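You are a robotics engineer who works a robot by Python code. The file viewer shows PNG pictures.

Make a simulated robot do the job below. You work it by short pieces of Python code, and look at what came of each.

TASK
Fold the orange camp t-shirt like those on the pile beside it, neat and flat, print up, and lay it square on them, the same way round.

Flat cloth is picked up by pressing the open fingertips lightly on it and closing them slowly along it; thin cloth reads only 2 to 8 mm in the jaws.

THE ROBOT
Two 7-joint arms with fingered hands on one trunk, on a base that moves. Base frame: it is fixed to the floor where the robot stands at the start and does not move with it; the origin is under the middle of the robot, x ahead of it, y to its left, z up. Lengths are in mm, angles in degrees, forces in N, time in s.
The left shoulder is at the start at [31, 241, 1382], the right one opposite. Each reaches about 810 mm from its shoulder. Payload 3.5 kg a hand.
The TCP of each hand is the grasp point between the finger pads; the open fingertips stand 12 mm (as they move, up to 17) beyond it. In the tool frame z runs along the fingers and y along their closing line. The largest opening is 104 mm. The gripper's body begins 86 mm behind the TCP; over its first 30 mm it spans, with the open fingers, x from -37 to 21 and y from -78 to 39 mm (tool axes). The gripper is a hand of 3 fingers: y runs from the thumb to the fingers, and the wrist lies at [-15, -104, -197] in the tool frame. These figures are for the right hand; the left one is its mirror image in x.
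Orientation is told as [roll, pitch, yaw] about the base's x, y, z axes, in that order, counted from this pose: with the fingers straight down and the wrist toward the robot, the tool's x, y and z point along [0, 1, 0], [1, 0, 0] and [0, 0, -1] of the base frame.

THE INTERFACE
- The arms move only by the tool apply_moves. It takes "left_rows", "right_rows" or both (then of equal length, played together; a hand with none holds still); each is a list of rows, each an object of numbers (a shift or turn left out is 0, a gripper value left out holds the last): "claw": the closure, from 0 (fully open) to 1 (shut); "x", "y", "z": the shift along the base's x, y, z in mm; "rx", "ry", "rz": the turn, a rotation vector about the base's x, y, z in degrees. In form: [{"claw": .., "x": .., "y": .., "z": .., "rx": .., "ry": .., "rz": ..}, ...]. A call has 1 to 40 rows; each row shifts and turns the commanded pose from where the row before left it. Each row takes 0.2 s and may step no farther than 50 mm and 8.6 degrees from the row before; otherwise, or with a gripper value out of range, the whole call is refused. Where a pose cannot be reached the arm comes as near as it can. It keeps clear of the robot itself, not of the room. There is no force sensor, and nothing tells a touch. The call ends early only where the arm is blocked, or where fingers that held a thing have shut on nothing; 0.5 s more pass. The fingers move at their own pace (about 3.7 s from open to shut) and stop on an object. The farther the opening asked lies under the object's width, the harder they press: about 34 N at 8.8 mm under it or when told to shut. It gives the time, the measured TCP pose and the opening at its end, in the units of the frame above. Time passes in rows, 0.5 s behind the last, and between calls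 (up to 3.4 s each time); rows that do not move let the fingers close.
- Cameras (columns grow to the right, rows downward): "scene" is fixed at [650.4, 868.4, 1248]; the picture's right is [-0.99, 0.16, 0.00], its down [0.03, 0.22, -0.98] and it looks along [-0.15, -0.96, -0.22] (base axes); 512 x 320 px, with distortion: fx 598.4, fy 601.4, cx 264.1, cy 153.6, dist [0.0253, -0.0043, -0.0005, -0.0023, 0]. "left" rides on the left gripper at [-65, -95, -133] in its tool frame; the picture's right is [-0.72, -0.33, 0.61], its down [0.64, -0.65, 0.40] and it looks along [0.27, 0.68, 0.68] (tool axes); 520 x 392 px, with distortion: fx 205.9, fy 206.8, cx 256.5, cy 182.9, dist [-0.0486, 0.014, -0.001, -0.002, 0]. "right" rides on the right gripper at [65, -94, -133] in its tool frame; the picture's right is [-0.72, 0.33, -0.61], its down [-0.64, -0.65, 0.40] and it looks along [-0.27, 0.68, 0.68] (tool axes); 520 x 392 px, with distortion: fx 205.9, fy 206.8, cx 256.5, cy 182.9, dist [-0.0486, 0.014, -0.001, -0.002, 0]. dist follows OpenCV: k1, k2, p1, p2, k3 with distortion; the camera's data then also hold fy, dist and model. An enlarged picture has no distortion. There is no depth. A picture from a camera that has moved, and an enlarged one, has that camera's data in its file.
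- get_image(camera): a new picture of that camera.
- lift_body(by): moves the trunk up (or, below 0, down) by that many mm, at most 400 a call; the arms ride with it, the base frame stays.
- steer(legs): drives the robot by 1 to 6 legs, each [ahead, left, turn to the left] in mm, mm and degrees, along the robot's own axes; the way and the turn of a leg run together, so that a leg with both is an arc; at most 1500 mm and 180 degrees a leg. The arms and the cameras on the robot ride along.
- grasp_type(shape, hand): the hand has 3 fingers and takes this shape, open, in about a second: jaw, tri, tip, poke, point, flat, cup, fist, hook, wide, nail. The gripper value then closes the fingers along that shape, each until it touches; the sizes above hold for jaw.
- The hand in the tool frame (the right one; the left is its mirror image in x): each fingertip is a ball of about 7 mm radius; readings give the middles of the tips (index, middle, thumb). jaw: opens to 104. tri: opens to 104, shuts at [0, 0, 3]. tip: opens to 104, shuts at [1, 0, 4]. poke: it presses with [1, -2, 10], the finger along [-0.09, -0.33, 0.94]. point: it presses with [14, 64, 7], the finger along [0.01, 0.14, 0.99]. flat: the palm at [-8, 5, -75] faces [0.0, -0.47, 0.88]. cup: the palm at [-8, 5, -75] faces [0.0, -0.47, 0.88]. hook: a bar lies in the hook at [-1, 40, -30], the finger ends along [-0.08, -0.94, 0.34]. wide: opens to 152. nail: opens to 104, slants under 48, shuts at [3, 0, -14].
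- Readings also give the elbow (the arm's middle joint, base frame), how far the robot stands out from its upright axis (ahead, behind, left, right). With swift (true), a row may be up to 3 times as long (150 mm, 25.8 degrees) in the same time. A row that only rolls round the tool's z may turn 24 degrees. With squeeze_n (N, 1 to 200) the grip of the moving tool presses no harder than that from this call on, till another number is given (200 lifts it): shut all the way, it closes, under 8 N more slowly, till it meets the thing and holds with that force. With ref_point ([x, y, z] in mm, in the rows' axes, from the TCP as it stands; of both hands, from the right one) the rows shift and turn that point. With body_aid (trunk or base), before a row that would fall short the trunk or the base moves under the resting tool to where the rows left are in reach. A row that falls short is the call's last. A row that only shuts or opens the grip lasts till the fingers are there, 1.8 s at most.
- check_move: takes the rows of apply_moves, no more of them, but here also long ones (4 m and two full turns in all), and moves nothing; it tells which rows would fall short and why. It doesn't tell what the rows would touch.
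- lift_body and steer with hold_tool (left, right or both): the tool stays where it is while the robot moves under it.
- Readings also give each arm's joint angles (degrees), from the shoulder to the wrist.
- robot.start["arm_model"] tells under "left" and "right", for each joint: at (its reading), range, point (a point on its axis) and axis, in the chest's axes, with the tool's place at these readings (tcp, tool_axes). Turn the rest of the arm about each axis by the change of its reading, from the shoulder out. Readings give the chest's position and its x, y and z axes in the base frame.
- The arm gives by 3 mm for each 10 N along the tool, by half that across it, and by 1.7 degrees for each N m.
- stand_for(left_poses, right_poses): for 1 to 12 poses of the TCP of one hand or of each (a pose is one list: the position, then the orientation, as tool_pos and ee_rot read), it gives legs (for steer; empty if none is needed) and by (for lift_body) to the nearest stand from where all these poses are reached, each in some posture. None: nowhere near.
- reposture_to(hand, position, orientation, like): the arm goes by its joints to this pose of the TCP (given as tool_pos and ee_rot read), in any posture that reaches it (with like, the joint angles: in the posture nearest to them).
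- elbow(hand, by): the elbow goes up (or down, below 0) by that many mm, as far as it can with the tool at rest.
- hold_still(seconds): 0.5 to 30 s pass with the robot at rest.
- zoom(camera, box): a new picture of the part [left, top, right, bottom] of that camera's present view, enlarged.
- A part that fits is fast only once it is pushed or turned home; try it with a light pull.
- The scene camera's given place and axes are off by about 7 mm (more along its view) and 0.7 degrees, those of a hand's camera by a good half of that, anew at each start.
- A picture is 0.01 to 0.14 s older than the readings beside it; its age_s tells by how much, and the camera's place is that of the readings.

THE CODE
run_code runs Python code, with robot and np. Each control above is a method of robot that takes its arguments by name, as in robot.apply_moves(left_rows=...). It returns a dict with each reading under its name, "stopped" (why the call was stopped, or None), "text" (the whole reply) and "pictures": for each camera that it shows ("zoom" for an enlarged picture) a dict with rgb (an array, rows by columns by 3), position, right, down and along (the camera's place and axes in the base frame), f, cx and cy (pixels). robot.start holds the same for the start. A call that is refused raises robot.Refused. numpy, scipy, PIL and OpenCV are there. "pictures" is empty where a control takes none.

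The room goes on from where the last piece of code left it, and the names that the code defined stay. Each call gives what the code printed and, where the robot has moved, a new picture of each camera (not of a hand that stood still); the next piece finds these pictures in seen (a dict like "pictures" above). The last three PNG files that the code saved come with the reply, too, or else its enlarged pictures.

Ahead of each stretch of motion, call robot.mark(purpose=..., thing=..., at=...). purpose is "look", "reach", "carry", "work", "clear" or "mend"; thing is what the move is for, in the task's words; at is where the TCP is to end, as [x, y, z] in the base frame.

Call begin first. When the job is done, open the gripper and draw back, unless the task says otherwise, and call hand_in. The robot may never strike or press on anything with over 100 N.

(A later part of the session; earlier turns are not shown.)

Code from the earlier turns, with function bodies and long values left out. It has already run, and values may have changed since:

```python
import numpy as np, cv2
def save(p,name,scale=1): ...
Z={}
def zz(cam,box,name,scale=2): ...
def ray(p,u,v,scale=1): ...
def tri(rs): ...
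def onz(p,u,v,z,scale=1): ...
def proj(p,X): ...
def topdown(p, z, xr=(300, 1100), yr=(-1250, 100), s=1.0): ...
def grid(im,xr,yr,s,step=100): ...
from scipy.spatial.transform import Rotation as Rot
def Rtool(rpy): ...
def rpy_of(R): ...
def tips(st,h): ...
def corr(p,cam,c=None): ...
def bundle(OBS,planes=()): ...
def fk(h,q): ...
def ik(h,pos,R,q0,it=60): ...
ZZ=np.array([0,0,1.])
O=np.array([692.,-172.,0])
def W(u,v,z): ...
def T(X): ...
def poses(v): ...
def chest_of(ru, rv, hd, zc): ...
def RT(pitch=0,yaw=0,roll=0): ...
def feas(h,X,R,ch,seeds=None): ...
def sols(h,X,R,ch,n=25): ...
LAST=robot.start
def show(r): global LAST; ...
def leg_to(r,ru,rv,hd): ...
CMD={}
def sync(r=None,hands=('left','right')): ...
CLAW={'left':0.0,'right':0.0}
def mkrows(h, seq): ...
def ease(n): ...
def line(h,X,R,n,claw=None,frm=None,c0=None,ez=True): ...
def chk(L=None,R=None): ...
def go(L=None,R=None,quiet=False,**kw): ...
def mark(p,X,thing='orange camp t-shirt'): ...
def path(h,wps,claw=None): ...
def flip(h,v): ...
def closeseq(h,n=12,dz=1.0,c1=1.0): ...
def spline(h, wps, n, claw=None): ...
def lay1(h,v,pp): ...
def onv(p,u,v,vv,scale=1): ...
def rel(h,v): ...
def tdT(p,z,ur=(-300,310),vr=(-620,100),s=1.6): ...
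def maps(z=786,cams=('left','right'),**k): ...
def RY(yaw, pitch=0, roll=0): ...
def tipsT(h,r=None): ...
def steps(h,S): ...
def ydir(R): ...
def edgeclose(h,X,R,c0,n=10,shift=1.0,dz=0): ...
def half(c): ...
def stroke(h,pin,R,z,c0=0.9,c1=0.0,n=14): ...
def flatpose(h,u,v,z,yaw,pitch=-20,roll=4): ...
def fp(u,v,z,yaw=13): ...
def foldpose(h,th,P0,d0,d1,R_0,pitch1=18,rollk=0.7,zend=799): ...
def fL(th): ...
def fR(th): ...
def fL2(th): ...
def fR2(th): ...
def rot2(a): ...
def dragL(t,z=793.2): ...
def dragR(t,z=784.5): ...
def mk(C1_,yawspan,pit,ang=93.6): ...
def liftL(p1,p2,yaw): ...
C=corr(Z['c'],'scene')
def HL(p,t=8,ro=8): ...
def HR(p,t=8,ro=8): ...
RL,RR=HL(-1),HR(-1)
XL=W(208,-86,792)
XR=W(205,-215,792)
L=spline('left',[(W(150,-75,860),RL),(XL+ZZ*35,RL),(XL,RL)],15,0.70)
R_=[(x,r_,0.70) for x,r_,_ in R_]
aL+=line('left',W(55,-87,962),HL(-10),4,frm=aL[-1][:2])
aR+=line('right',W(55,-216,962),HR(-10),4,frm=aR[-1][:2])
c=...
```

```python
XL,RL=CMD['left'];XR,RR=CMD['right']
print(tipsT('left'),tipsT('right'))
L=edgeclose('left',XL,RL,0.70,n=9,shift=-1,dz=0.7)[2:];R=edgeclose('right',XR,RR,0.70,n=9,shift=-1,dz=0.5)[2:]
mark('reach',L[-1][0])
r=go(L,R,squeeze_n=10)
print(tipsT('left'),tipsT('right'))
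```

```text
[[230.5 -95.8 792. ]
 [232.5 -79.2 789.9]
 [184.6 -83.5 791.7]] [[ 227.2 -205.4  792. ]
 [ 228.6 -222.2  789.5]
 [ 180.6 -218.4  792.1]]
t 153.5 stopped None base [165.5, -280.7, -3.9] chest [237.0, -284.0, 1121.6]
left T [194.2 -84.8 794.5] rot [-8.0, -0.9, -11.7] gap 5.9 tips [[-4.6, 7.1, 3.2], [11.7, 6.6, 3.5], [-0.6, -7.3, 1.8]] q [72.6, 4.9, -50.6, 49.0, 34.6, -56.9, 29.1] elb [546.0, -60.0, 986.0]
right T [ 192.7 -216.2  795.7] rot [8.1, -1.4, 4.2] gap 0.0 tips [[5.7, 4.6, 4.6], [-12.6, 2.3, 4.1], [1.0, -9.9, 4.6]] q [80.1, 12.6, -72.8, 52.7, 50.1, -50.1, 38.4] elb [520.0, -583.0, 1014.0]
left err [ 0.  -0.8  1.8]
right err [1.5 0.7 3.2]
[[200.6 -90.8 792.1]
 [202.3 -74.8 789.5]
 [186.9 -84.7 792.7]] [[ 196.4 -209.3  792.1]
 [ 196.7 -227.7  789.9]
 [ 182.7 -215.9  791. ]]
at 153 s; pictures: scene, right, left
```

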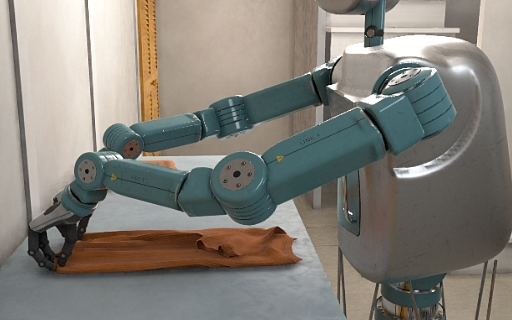

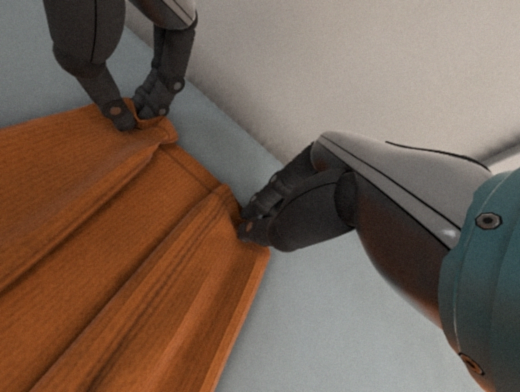

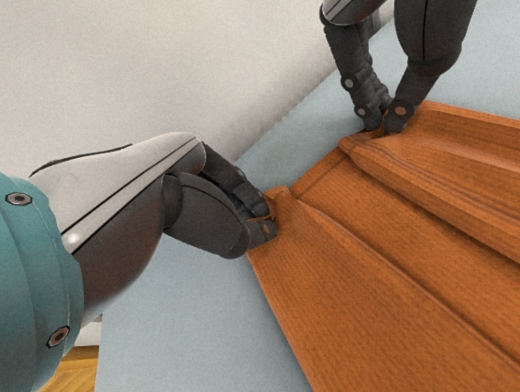

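```python
zz('left',[330,80,440,170],'a',1);zz('right',[90,70,200,160],'b',1);zz('right',[200,160,310,260],'c',1)
```

```text
at 154 s; pictures: a.png, b.png, c.png
```

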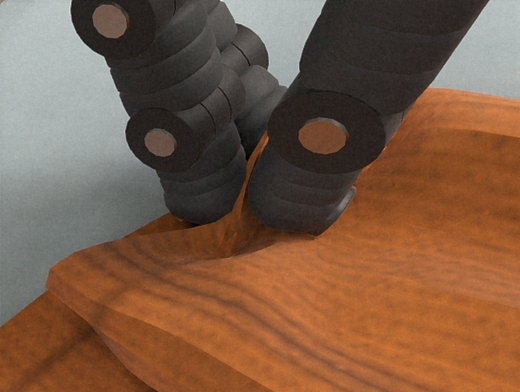

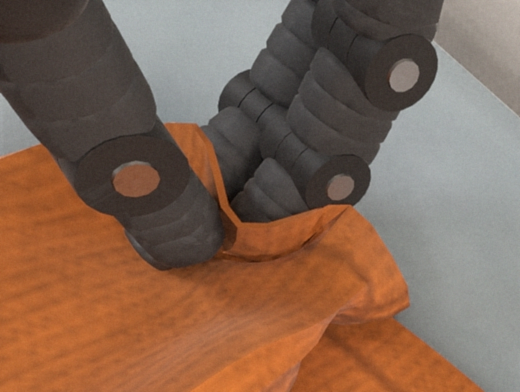

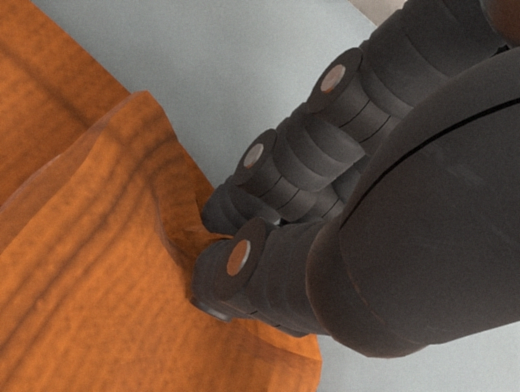

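```python
mark('work',W(-238,-150,812))
L=line('left',W(186,-85,832),HL(-2),5);R=line('right',W(184,-216,832),HR(-2),5)
r=go(L,R)
zz('scene',[20,190,160,290],'a',2);zz('left',[230,70,450,260],'b',2);zz('right',[70,60,300,260],'c',2)
```

```text
t 155.3 stopped None base [165.5, -280.6, -3.9] chest [237.8, -284.0, 1121.6]
left T [186.3 -85.6 832.2] rot [-7.9, -1.8, -11.7] gap 5.9 tips [[-4.6, 7.1, 3.2], [11.1, 6.2, 3.0], [-0.6, -7.3, 1.8]] q [72.8, 7.9, -49.7, 59.1, 33.6, -63.7, 32.6] elb [547.0, -44.0, 987.0]
right T [ 184.8 -216.2  831.9] rot [7.8, -2.3, 4.1] gap 0.0 tips [[5.5, 4.0, 4.7], [-9.7, 2.3, 4.3], [1.0, -7.9, 4.2]] q [81.9, 16.2, -71.7, 61.9, 48.4, -55.8, 42.5] elb [519.0, -602.0, 1025.0]
left err [ 0.3 -0.6  0.2]
right err [ 0.8 -0.2 -0.1]
at 155 s; pictures: scene, right, left, a.png, b.png, c.png
```

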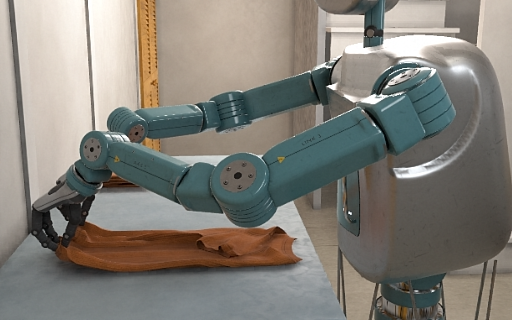

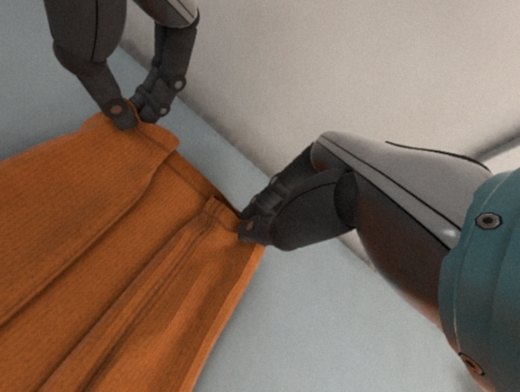

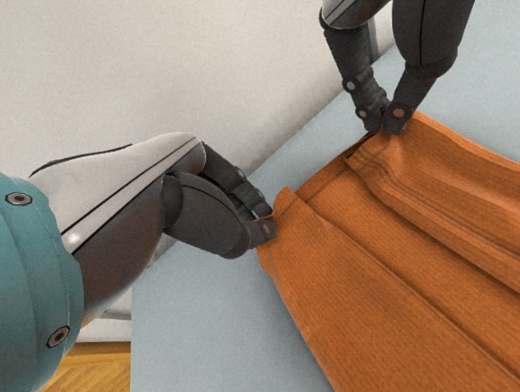

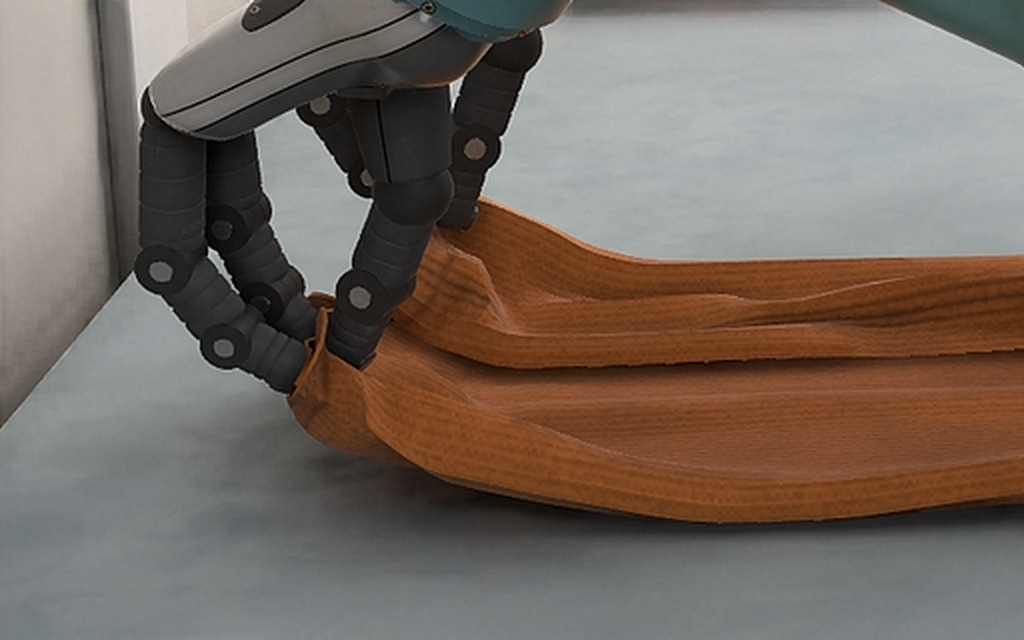

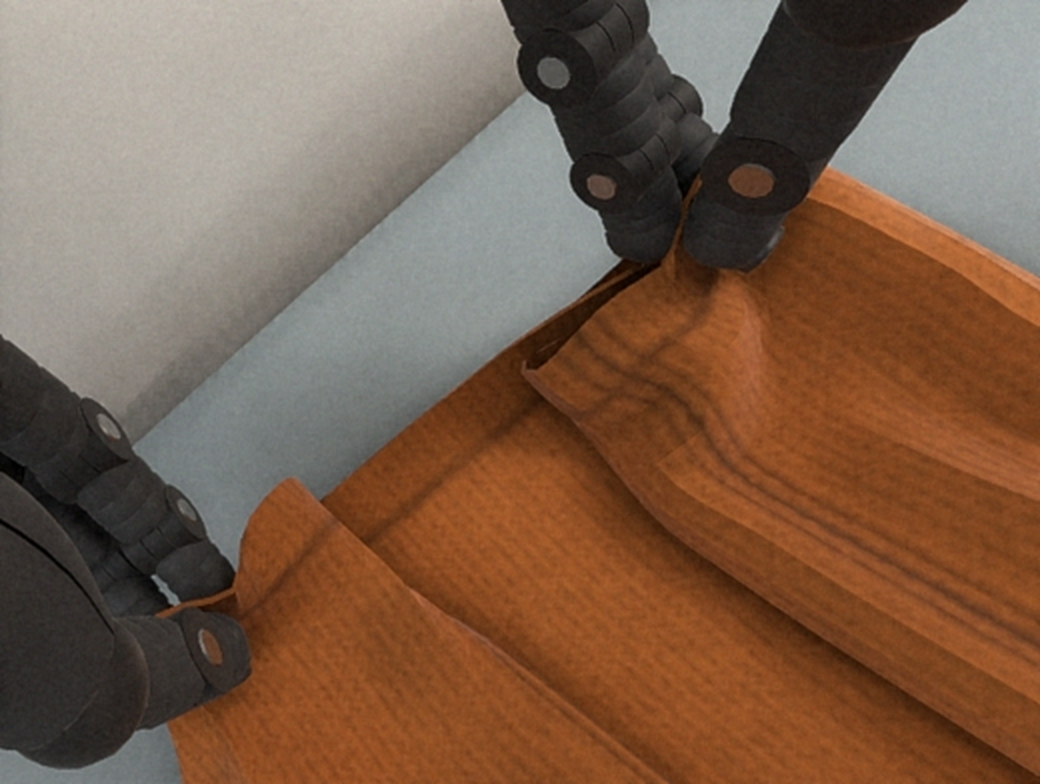

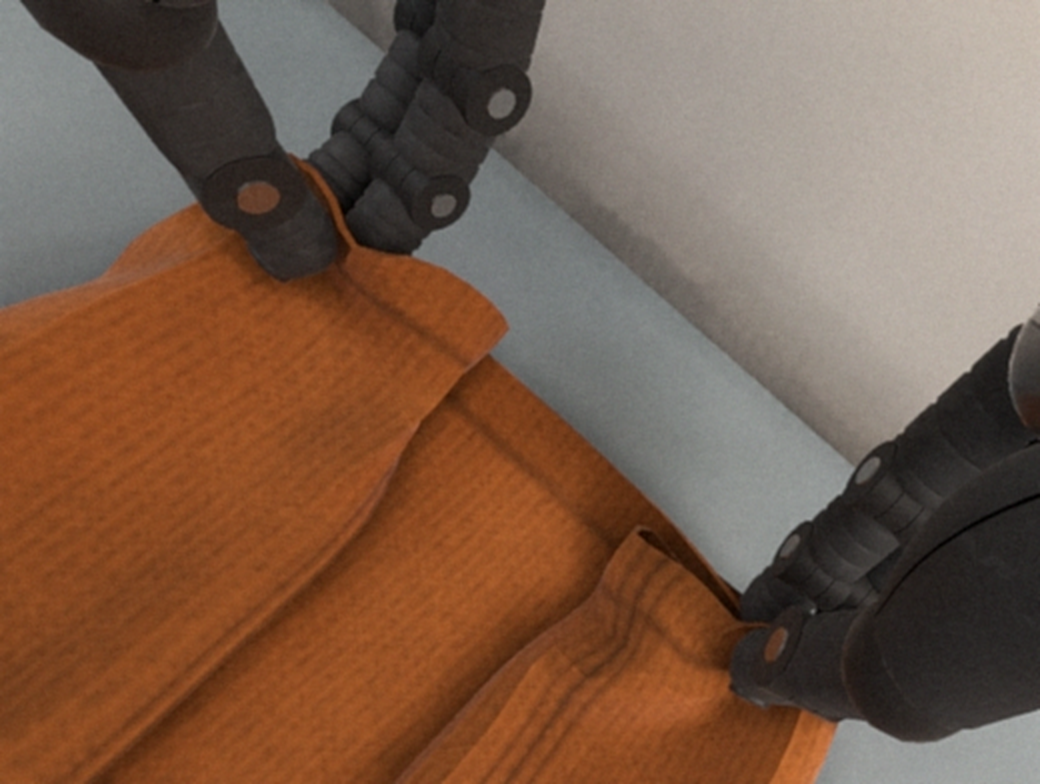

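```python
L=spline('left',[(W(148,-86,890),HL(-4)),(W(55,-87,950),HL(-10))],9);R=spline('right',[(W(147,-216,890),HR(-4)),(W(55,-216,950),HR(-10))],9)
print(steps('left',L));chk(L,R)
r=go(L,R)
zz('scene',[20,130,320,300],'a',2)
```

```text
(np.float64(24.047785209502745), np.float64(1.2732251692421628))
every row is in reach
left fingertips at the last pose, as now bent (base frame): [[748.0, -270.0, 950.0], [751.0, -254.0, 947.0], [736.0, -262.0, 948.0]]
right fingertips at the last pose, as now bent (base frame): [[739.0, -386.0, 947.0], [738.0, -401.0, 945.0], [726.0, -391.0, 945.0]]
t 157.9 stopped None base [165.5, -280.6, -3.9] chest [237.4, -284.0, 1122.6]
left T [ 55.3 -87.2 950.4] rot [-8.1, -9.8, -11.6] gap 5.6 tips [[-4.6, 7.1, 3.2], [11.1, 6.2, 3.0], [-0.6, -7.3, 1.8]] q [67.8, 20.9, -47.6, 111.4, 29.2, -92.0, 52.4] elb [529.0, 25.0, 973.0]
right T [  55.7 -216.3  950.1] rot [7.9, -10.0, 4.2] gap 0.0 tips [[5.5, 4.0, 4.7], [-9.7, 2.3, 4.3], [1.0, -7.9, 4.2]] q [83.8, 33.7, -67.7, 112.9, 40.9, -79.7, 66.5] elb [487.0, -687.0, 1047.0]
left err [ 0.3 -0.2  0.4]
right err [ 0.7 -0.3  0.1]
at 158 s; pictures: scene, right, left, a.png
```

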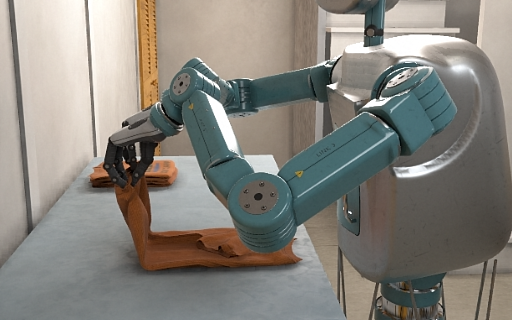

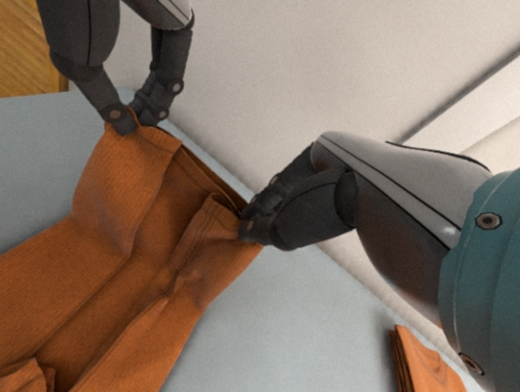

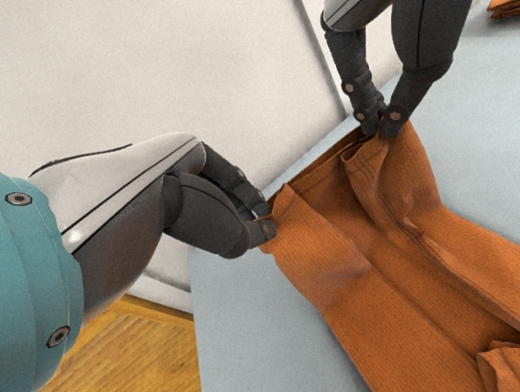

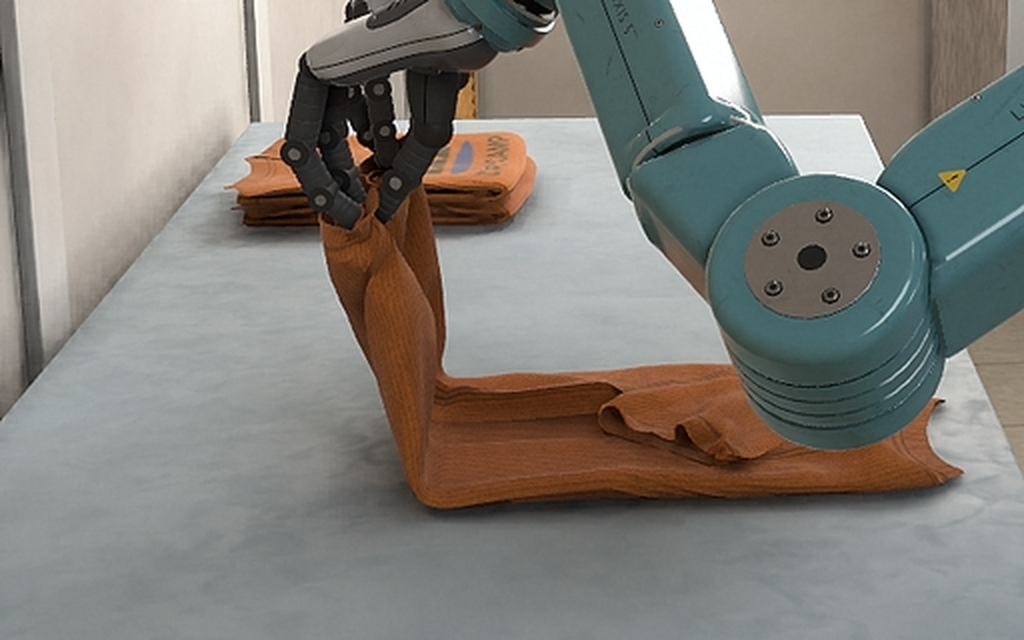

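```python
for back in (120,160,200):
  for p in (-25,-10,5):
    L=line('left',W(-245+back,-88,812),HL(p),8);R=line('right',W(-245+back,-216,812),HR(p),8)
    r=robot.check_move(left_rows=mkrows('left',L),right_rows=mkrows('right',R))
    print(back,p,r['text'].split('\n')[0][:250])
```

```text
120 -25 every row is in reach
120 -10 every row is in reach
120 5 every row is in reach
160 -25 every row is in reach
160 -10 every row is in reach
160 5 every row is in reach
200 -25 every row is in reach
200 -10 every row is in reach
200 5 every row is in reach
at 158 s; pictures: scene
```

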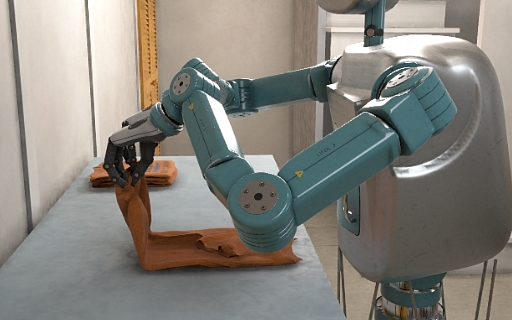

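```python
leg=leg_to(LAST,-645,-140,-0.2);print(leg)
r=robot.steer(legs=[[-125,0,0]]);show(r);sync()
zz('scene',[60,130,360,300],'a',2)
```

```text
[-126.61306700044328, 1.9079459818899398, -8.881784197001252e-16]
t 159.4 stopped None base [33.9, -270.7, -3.9] chest [111.3, -275.9, 1122.6]
left T [-70.7 -86.8 950.8] rot [-8.0, -10.0, -11.6] gap 5.6 tips [[-4.6, 7.1, 3.2], [11.1, 6.2, 3.0], [-0.6, -7.3, 1.8]] q [67.7, 20.9, -47.6, 111.5, 28.9, -91.9, 52.4] elb [403.0, 34.0, 973.0]
right T [ -70.3 -215.6  950.4] rot [7.9, -10.0, 4.3] gap 0.0 tips [[5.5, 4.0, 4.7], [-9.7, 2.3, 4.3], [1.0, -7.9, 4.2]] q [83.9, 33.7, -67.7, 112.8, 40.9, -79.7, 66.5] elb [362.0, -679.0, 1047.0]
at 160 s; pictures: scene, right, left, a.png
```

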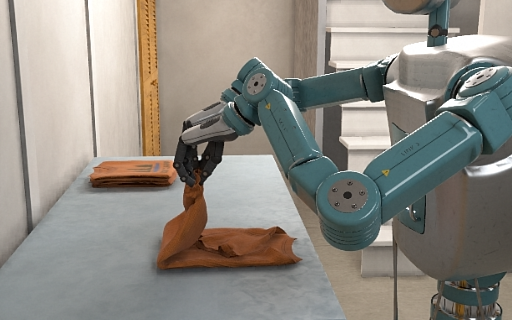

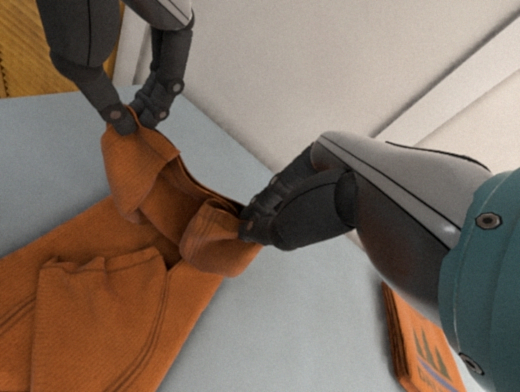

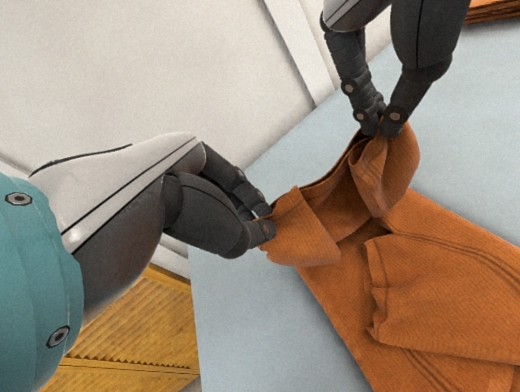

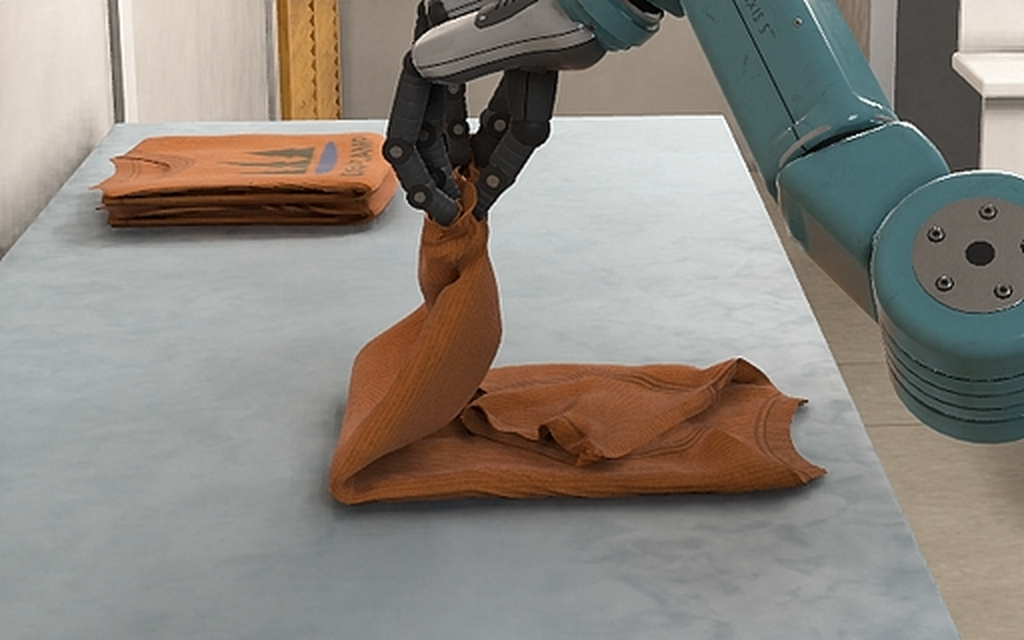

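```python
p=corr(Z['a'],'scene')
for n,px in dict(fold=(335/2,495/2),tipN=(826/2,473/2),tipF=(808/2,402/2)).items():
    print(n,T(onz(p,px,783)))
L=spline('left',[(W(-150,-85,900),HL(-16)),(W(-212,-84,848),HL(-23))],9);R=spline('right',[(W(-151,-217,900),HR(-16)),(W(-214,-217,848),HR(-23))],9)
print(steps('left',L))
r=go(L,R)
zz('scene',[120,170,330,300],'a',2)
```

```text
Traceback (most recent call last):
  File "code92", line 4, in <module>
    print(n,T(onz(p,px,783)))
              ~~~^^^^^^^^^^
TypeError: onz() missing 1 required positional argument: 'z'
at 160 s; pictures: none, as the robot has not moved
```

```python
p=corr(Z['a'],'scene')
for n,px in dict(fold=(335,495),tipN=(826,473),tipF=(808,402)).items():
    print(n,T(onz(p,*px,783,2)))
L=spline('left',[(W(-150,-85,900),HL(-16)),(W(-212,-84,848),HL(-23))],9);R=spline('right',[(W(-151,-217,900),HR(-16)),(W(-214,-217,848),HR(-23))],9)
print(steps('left',L))
r=go(L,R)
zz('scene',[120,170,330,300],'a',2)
```

```text
fold [  5.6 -73.7 783. ]
tipN [-275.6  -85.3  783. ]
tipF [-280.9 -200.4  783. ]
(np.float64(24.143584149311412), np.float64(1.8715744571184583))
t 162.6 stopped None base [37.2, -269.8, -3.8] chest [111.3, -275.9, 1122.4]
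left T [-211.   -84.   847.8] rot [-7.8, -22.9, -11.8] gap 5.6 tips [[-4.6, 7.1, 3.2], [11.1, 6.2, 3.0], [-0.2, -6.6, 1.4]] q [40.7, 33.0, -66.3, 140.4, -11.2, -86.6, 67.8] elb [295.0, 96.0, 890.0]
right T [-213.  -217.3  848.2] rot [8.2, -22.9, 4.1] gap 0.0 tips [[5.5, 4.0, 4.7], [-10.4, 3.7, 4.7], [0.2, -7.8, 3.1]] q [59.9, 41.8, -85.2, 142.5, -7.1, -86.7, 85.9] elb [286.0, -708.0, 957.0]
left err [ 1.   0.  -0.2]
right err [ 1.  -0.3  0.2]
at 163 s; pictures: scene, right, left, a.png
```

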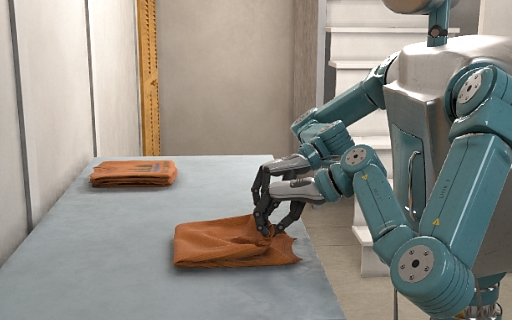

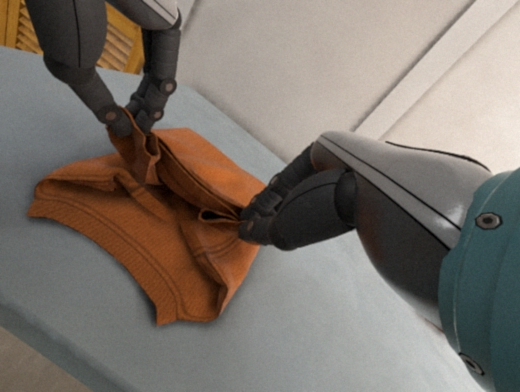

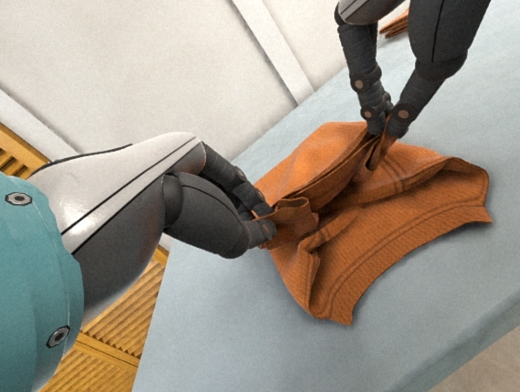

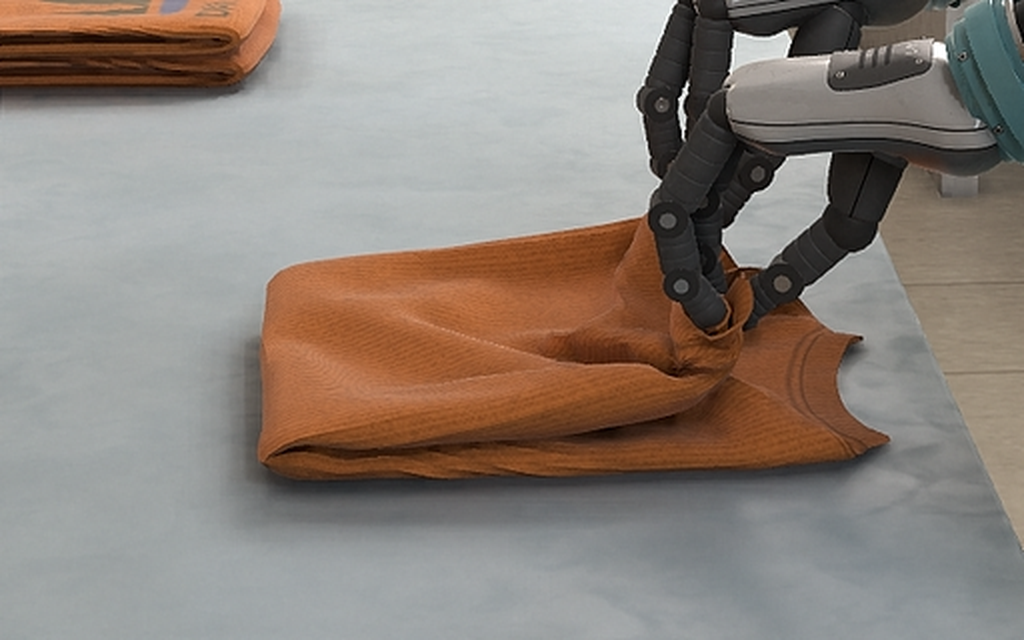

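```python
p=corr(Z['a'],'scene')
for n,px,z in [('foldN',(260,457),792),('foldF',(268,282),800),('tipN',(889,441),783),('tipF',(862,339),783)]:
    print(n,T(onz(p,*px,z,2)))
print(onv(p,260,457,-60,2), onv(p,268,282,-250,2))
zz('left',[220,90,510,340],'b',2);zz('right',[10,90,300,340],'c',2)
```

```text
foldN [-23.5 -65.5 792. ]
foldF [ -16. -247.  800.]
tipN [-276.   -85.1  783. ]
tipF [-280.9 -201.1  783. ]
[-23.9 -60.  794.3] [ -15.8 -250.   798.9]
at 163 s; pictures: b.png, c.png
```

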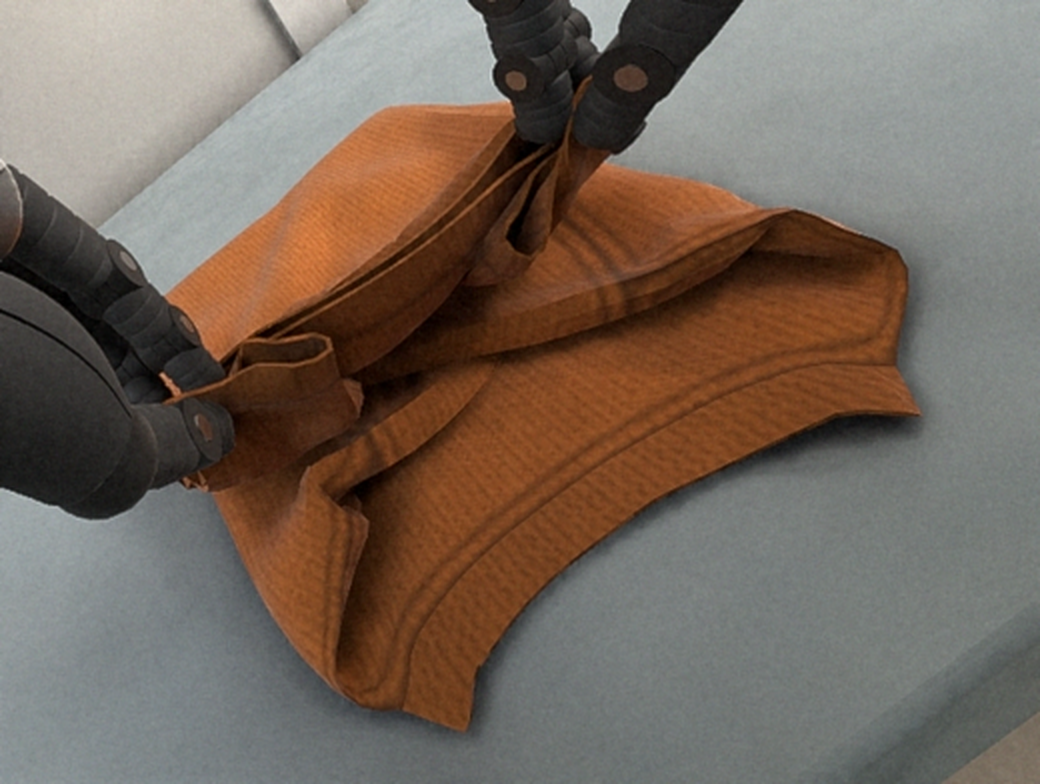

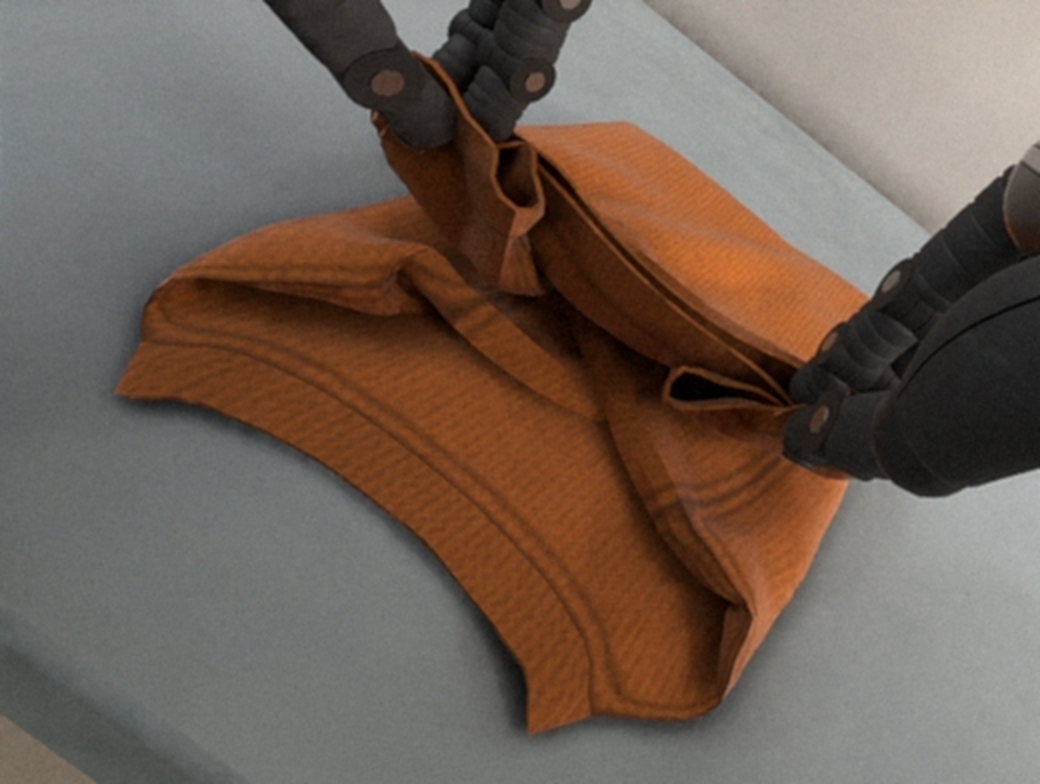

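```python
for p_ in (-25,-32):
  for uu,z in ((-252,816),(-290,814),(-300,850)):
    L=line('left',W(uu,-83,z),HL(p_),4);R=line('right',W(uu-5,-218,z),HR(p_),4)
    r=robot.check_move(left_rows=mkrows('left',L),right_rows=mkrows('right',R))
    print(p_,uu,z,r['text'].split('\n')[0][:400])
print([j['range'] for j in robot.start['arm_model']['left']['joints']] if 'joints' in robot.start['arm_model']['left'] else robot.start['arm_model']['left'])
```

```text
-25 -252 816 every row is in reach
-25 -290 814 left hand would fall short: row 3, 4 (row 3: joint 4 at its end (1 is at the shoulder); short by 17.0 mm and 0.0 degrees; the last pose is in reach with the trunk moved by 50.0 mm; with body_aid the robot looks for a place from which the rows are in reach)
-25 -300 850 left hand would fall short: row 2, 3, 4 (row 2: joint 4 at its end (1 is at the shoulder); short by 21.0 mm and 0.0 degrees; the last pose is in reach with the trunk moved by 100.0 mm; with body_aid the robot looks for a place from which the rows are in reach)
-32 -252 816 every row is in reach
-32 -290 814 left hand would fall short: row 3, 4 (row 3: the arm would meet the robot's body; short by 14.0 mm and 1.0 degrees; the last pose is in reach with the trunk moved by 50.0 mm; with body_aid the robot looks for a place from which the rows are in reach)
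-32 -300 850 left hand would fall short: row 2, 3, 4 (row 2: joint 4 at its end (1 is at the shoulder); short by 19.0 mm and 2.0 degrees; the last pose is in reach with the trunk moved by 100.0 mm; with body_aid the robot looks for a place from which the rows are in reach)
{'at': [76.54, 12.92, -103.54, 121.58, 34.1, -97.64, 111.11], 'range': [[-66.0, 170.0], [-23.0, 147.0], [-147.0, 147.0], [2.0, 144.0], [-164.0, 164.0], [-115.0, 115.0], [-172.0, 172.0]], 'point': [[20.0, 173.5, 0.0], [20.0, 240.5, 0.0], [105.8, 260.7, -20.5], [310.4, 280.7, -76.4], [303.6, 189.6, -96.7], [235.0, 14.6, -119.1], [269.3, 14.5, -162.0]], 'axis': [[0.0, -1.0, 0.0], [0.2327, 0.0, 0.9725], [-0.9479, -0.2236, 0.2268], [-0.2772, 0.2282, -0.9333], [0.3627, 0.9244, 0.1183], [-0.7283, 0.3604, -0.5828], [-0.6244, 0.0013, 0.7811]], 'slides': [False, False, False, False, False, False, False], 'tcp': [345.0, -0.8, -313.2], 'tool_axes': [[0.0009, 1.0, -0.0009], [0.9996, -0.0009, 0.0286], [0.0286, -0.0009, -0.9996]]}
at 163 s; pictures: scene
```

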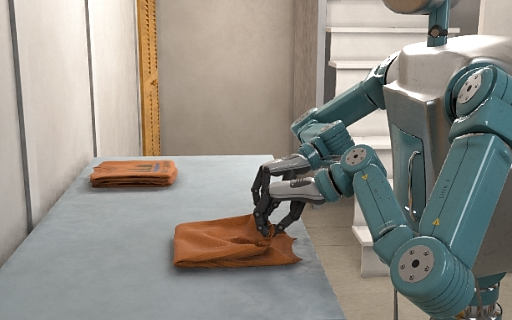

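```python
L=spline('left',[(W(-236,-83,832),HL(-27)),(W(-250,-83,818),HL(-28))],6);R=spline('right',[(W(-241,-218,832),HR(-27)),(W(-257,-218,818),HR(-28))],6)
chk(L,R)
r=go(L,R)
zz('scene',[150,180,320,290],'a',2);zz('left',[220,60,510,310],'b',2);zz('right',[10,60,300,310],'c',2)
```

```text
every row is in reach
left fingertips at the last pose, as now bent (base frame): [[444.0, -245.0, 819.0], [447.0, -230.0, 817.0], [432.0, -238.0, 814.0]]
right fingertips at the last pose, as now bent (base frame): [[428.0, -367.0, 817.0], [428.0, -381.0, 814.0], [417.0, -373.0, 811.0]]
t 164.3 stopped None base [37.3, -269.8, -3.8] chest [111.2, -275.8, 1122.7]
left T [-249.1  -82.8  818.5] rot [-8.0, -27.8, -11.7] gap 5.6 tips [[-4.6, 7.1, 3.2], [11.1, 6.2, 3.0], [-0.2, -6.6, 1.4]] q [31.0, 36.1, -73.8, 141.1, -30.2, -81.1, 72.6] elb [250.0, 112.0, 876.0]
right T [-256.6 -217.5  818.1] rot [8.1, -27.8, 4.2] gap 0.0 tips [[5.5, 4.0, 4.7], [-10.4, 3.7, 4.7], [0.2, -7.8, 3.1]] q [51.1, 42.1, -94.9, 143.6, -28.4, -88.1, 89.2] elb [255.0, -708.0, 929.0]
left err [0.9 0.2 0.5]
right err [0.4 0.5 0.1]
at 165 s; pictures: scene, right, left, a.png, b.png, c.png
```

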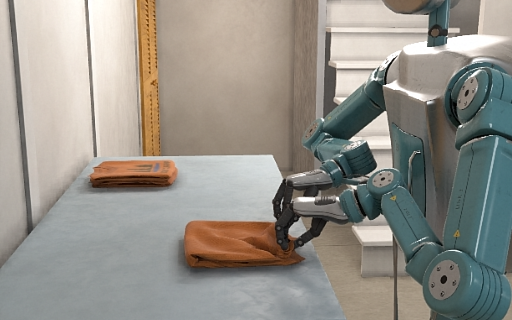

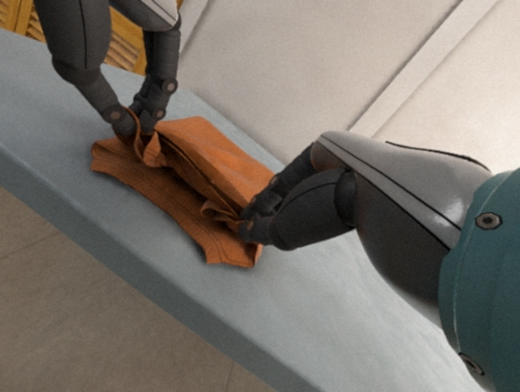

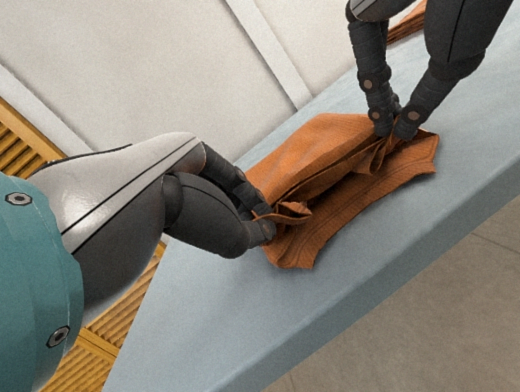

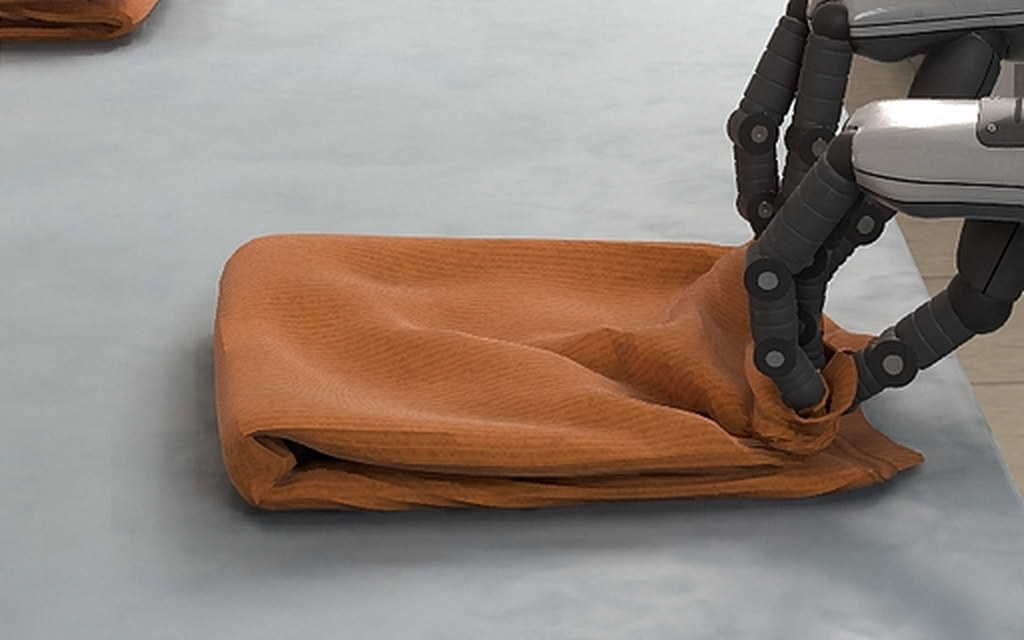

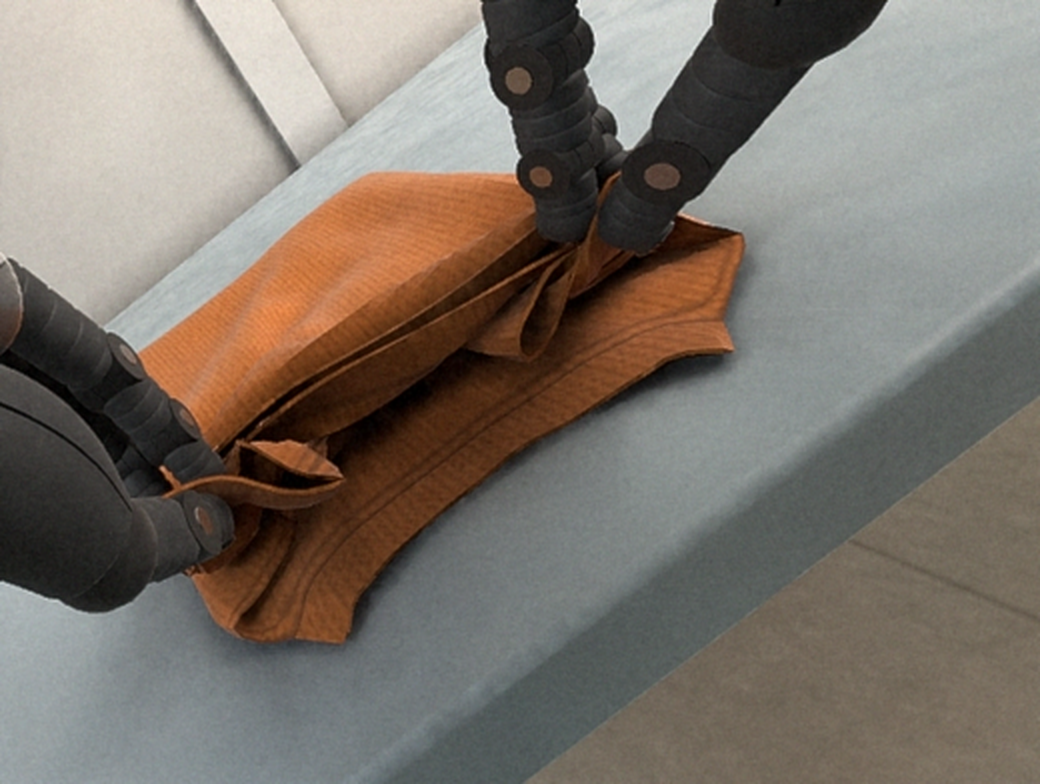

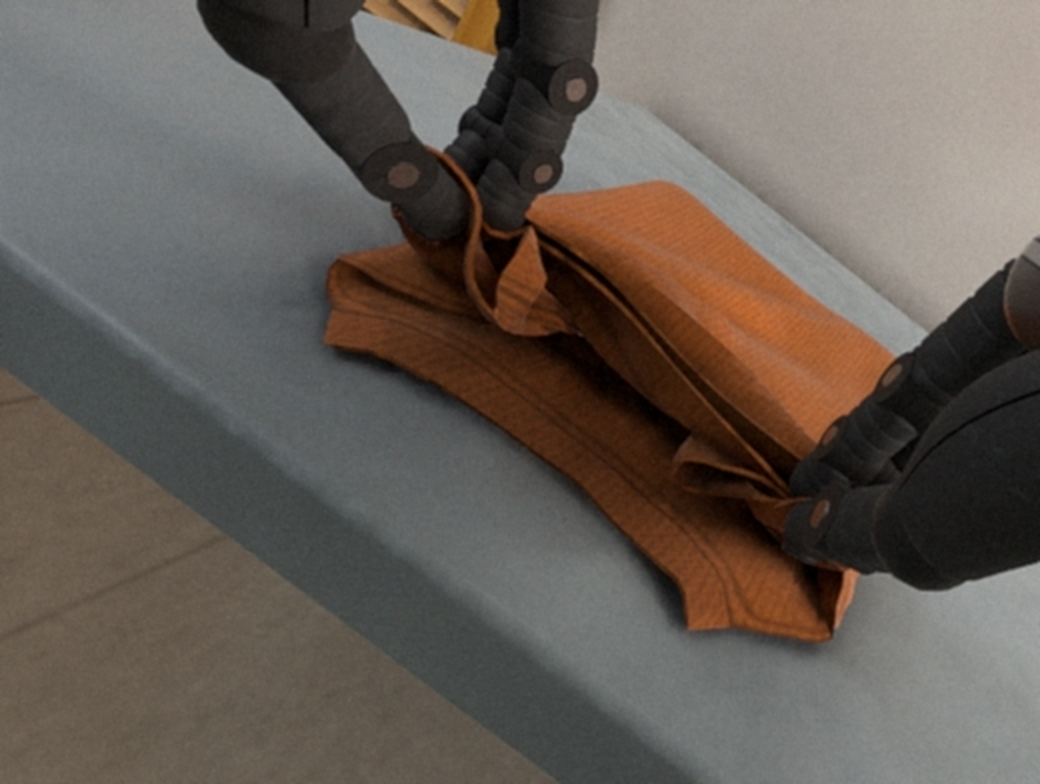

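```python
p=corr(Z['a'],'scene')
for n,px,v in [('foldN bottom',(255,505),-60),('foldN top',(250,435),-62),('fold outer',(222,450),-80),('foldF',(225,265),-250),('topF',(300,237),-250),('topF2',(700,244),-250),('edge N',(500,430),-62),('edge N bottom',(500,508),-57)]:
    print(n,onv(p,*px,v,2))
print(T(onz(p,922,460,783,2)))
zz('scene',[255,210,315,270],'b',2)
zz('right',[105,90,185,180],'c',2)
```

```text
foldN bottom [-57.1 -60.  785.9]
foldN top [-56.  -62.  809.6]
fold outer [-45.8 -80.  797.2]
foldF [ -39.7 -250.   802.1]
topF [ -68.1 -250.   812.6]
topF2 [-220.4 -250.   806.1]
edge N [-137.6  -62.   809. ]
edge N bottom [-137.3  -57.   783.7]
[-282.2  -88.8  783. ]
at 165 s; pictures: b.png, c.png
```

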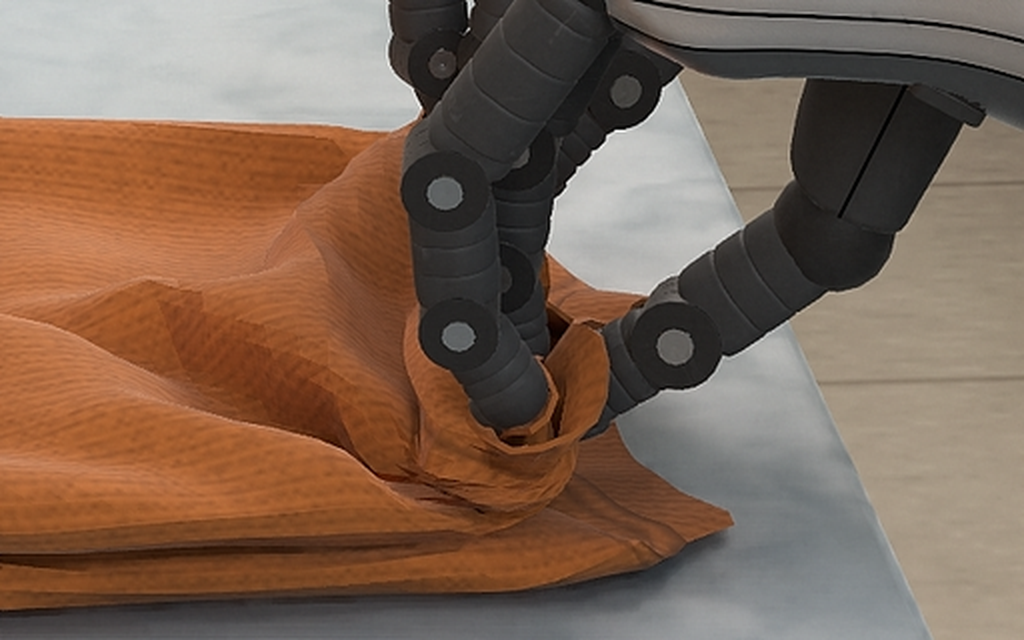

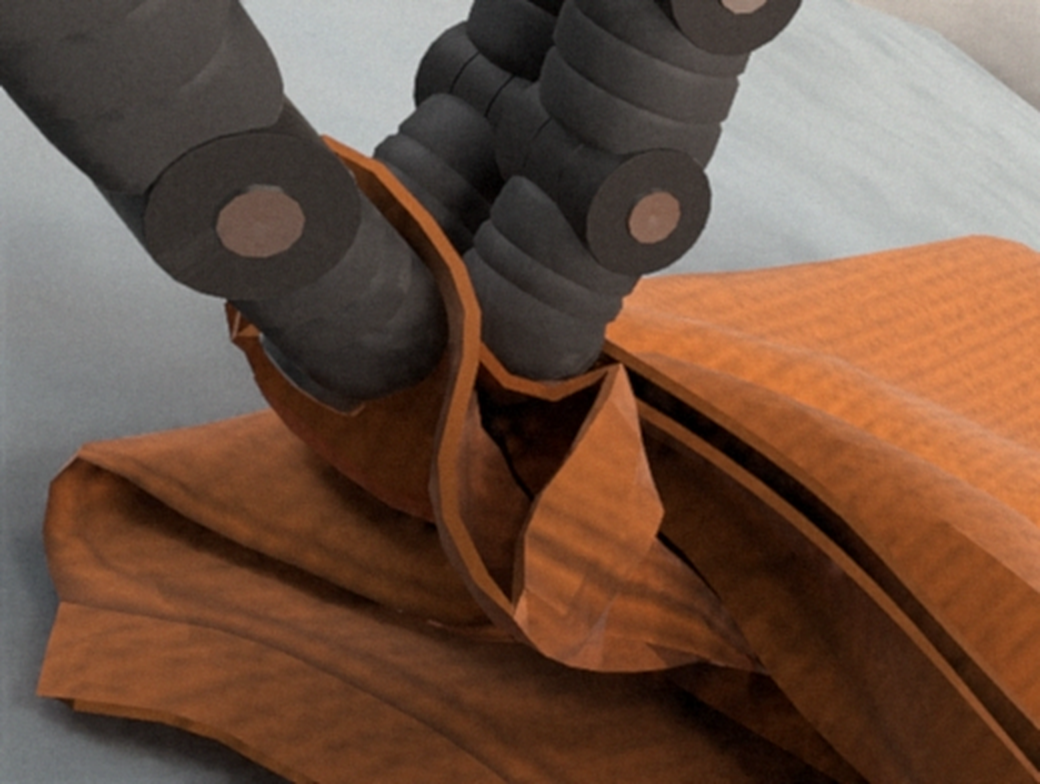

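```python
def ftip(h,R,c): # offset of the middle of the two fingertips from the TCP
    return R@np.array([2.5 if h=='left' else -2.5,half(c),4.0])
def fpath(h,keys):
    # keys: list of (n,F,R,claw): fingertip path
    X,R=CMD[h];c=CLAW[h];F=X+ftip(h,R,c);S=[]
    for n,F1,R1,c1 in keys:
        F1=F if F1 is None else F1
        w=Rot.from_matrix(R1@R.T).as_rotvec()
        for i in range(1,n+1):
            t=i/n;Rt=Rot.from_rotvec(w*t).as_matrix()@R;ct=c+(c1-c)*t
            S.append((F+(F1-F)*t-ftip(h,Rt,ct),Rt,ct))
        F,R,c=F1,R1,c1
    return S
for h in CMD: print(T(CMD[h][0]+ftip(h,CMD[h][1],1.0)))
L=fpath('left',[(4,None,HL(-18),0.8),(4,W(-268,-76,812),HL(-6),0.8),(2,W(-279,-72,816),HL(-1),0.8),(3,W(-276,-76,870),HL(2),0.75)])
R=fpath('right',[(4,None,HR(-18),0.8),(4,W(-273,-220,812),HR(-6),0.8),(2,W(-283,-221,816),HR(-1),0.8),(3,W(-278,-220,870),HR(2),0.75)])
chk(L,R)
```

```text
[-241.3  -82.3  817.6]
[-248.3 -218.7  817.6]
left hand would fall short: row 6, 7, 8, 9, 10, 11, 12, 13 (row 6: joint 4 at its end (1 is at the shoulder); short by 8.0 mm and 3.0 degrees; the last pose is in reach with the trunk moved by 50.0 mm; with body_aid the robot looks for a place from which the rows are in reach)
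right hand would fall short: row 2, 5, 6, 7, 8, 9, 10, 11, 12, 13 (row 2: joint 4 at its end (1 is at the shoulder); short by 4.0 mm and 3.0 degrees; the last pose is in reach with the trunk moved by 100.0 mm; with body_aid the robot looks for a place from which the rows are in reach)
left fingertips at the last pose, as now bent (base frame): [[398.0, -234.0, 873.0], [400.0, -218.0, 870.0], [386.0, -226.0, 874.0]]
right fingertips at the last pose, as now bent (base frame): [[385.0, -367.0, 871.0], [384.0, -382.0, 869.0], [372.0, -373.0, 871.0]]
at 165 s; pictures: scene
```

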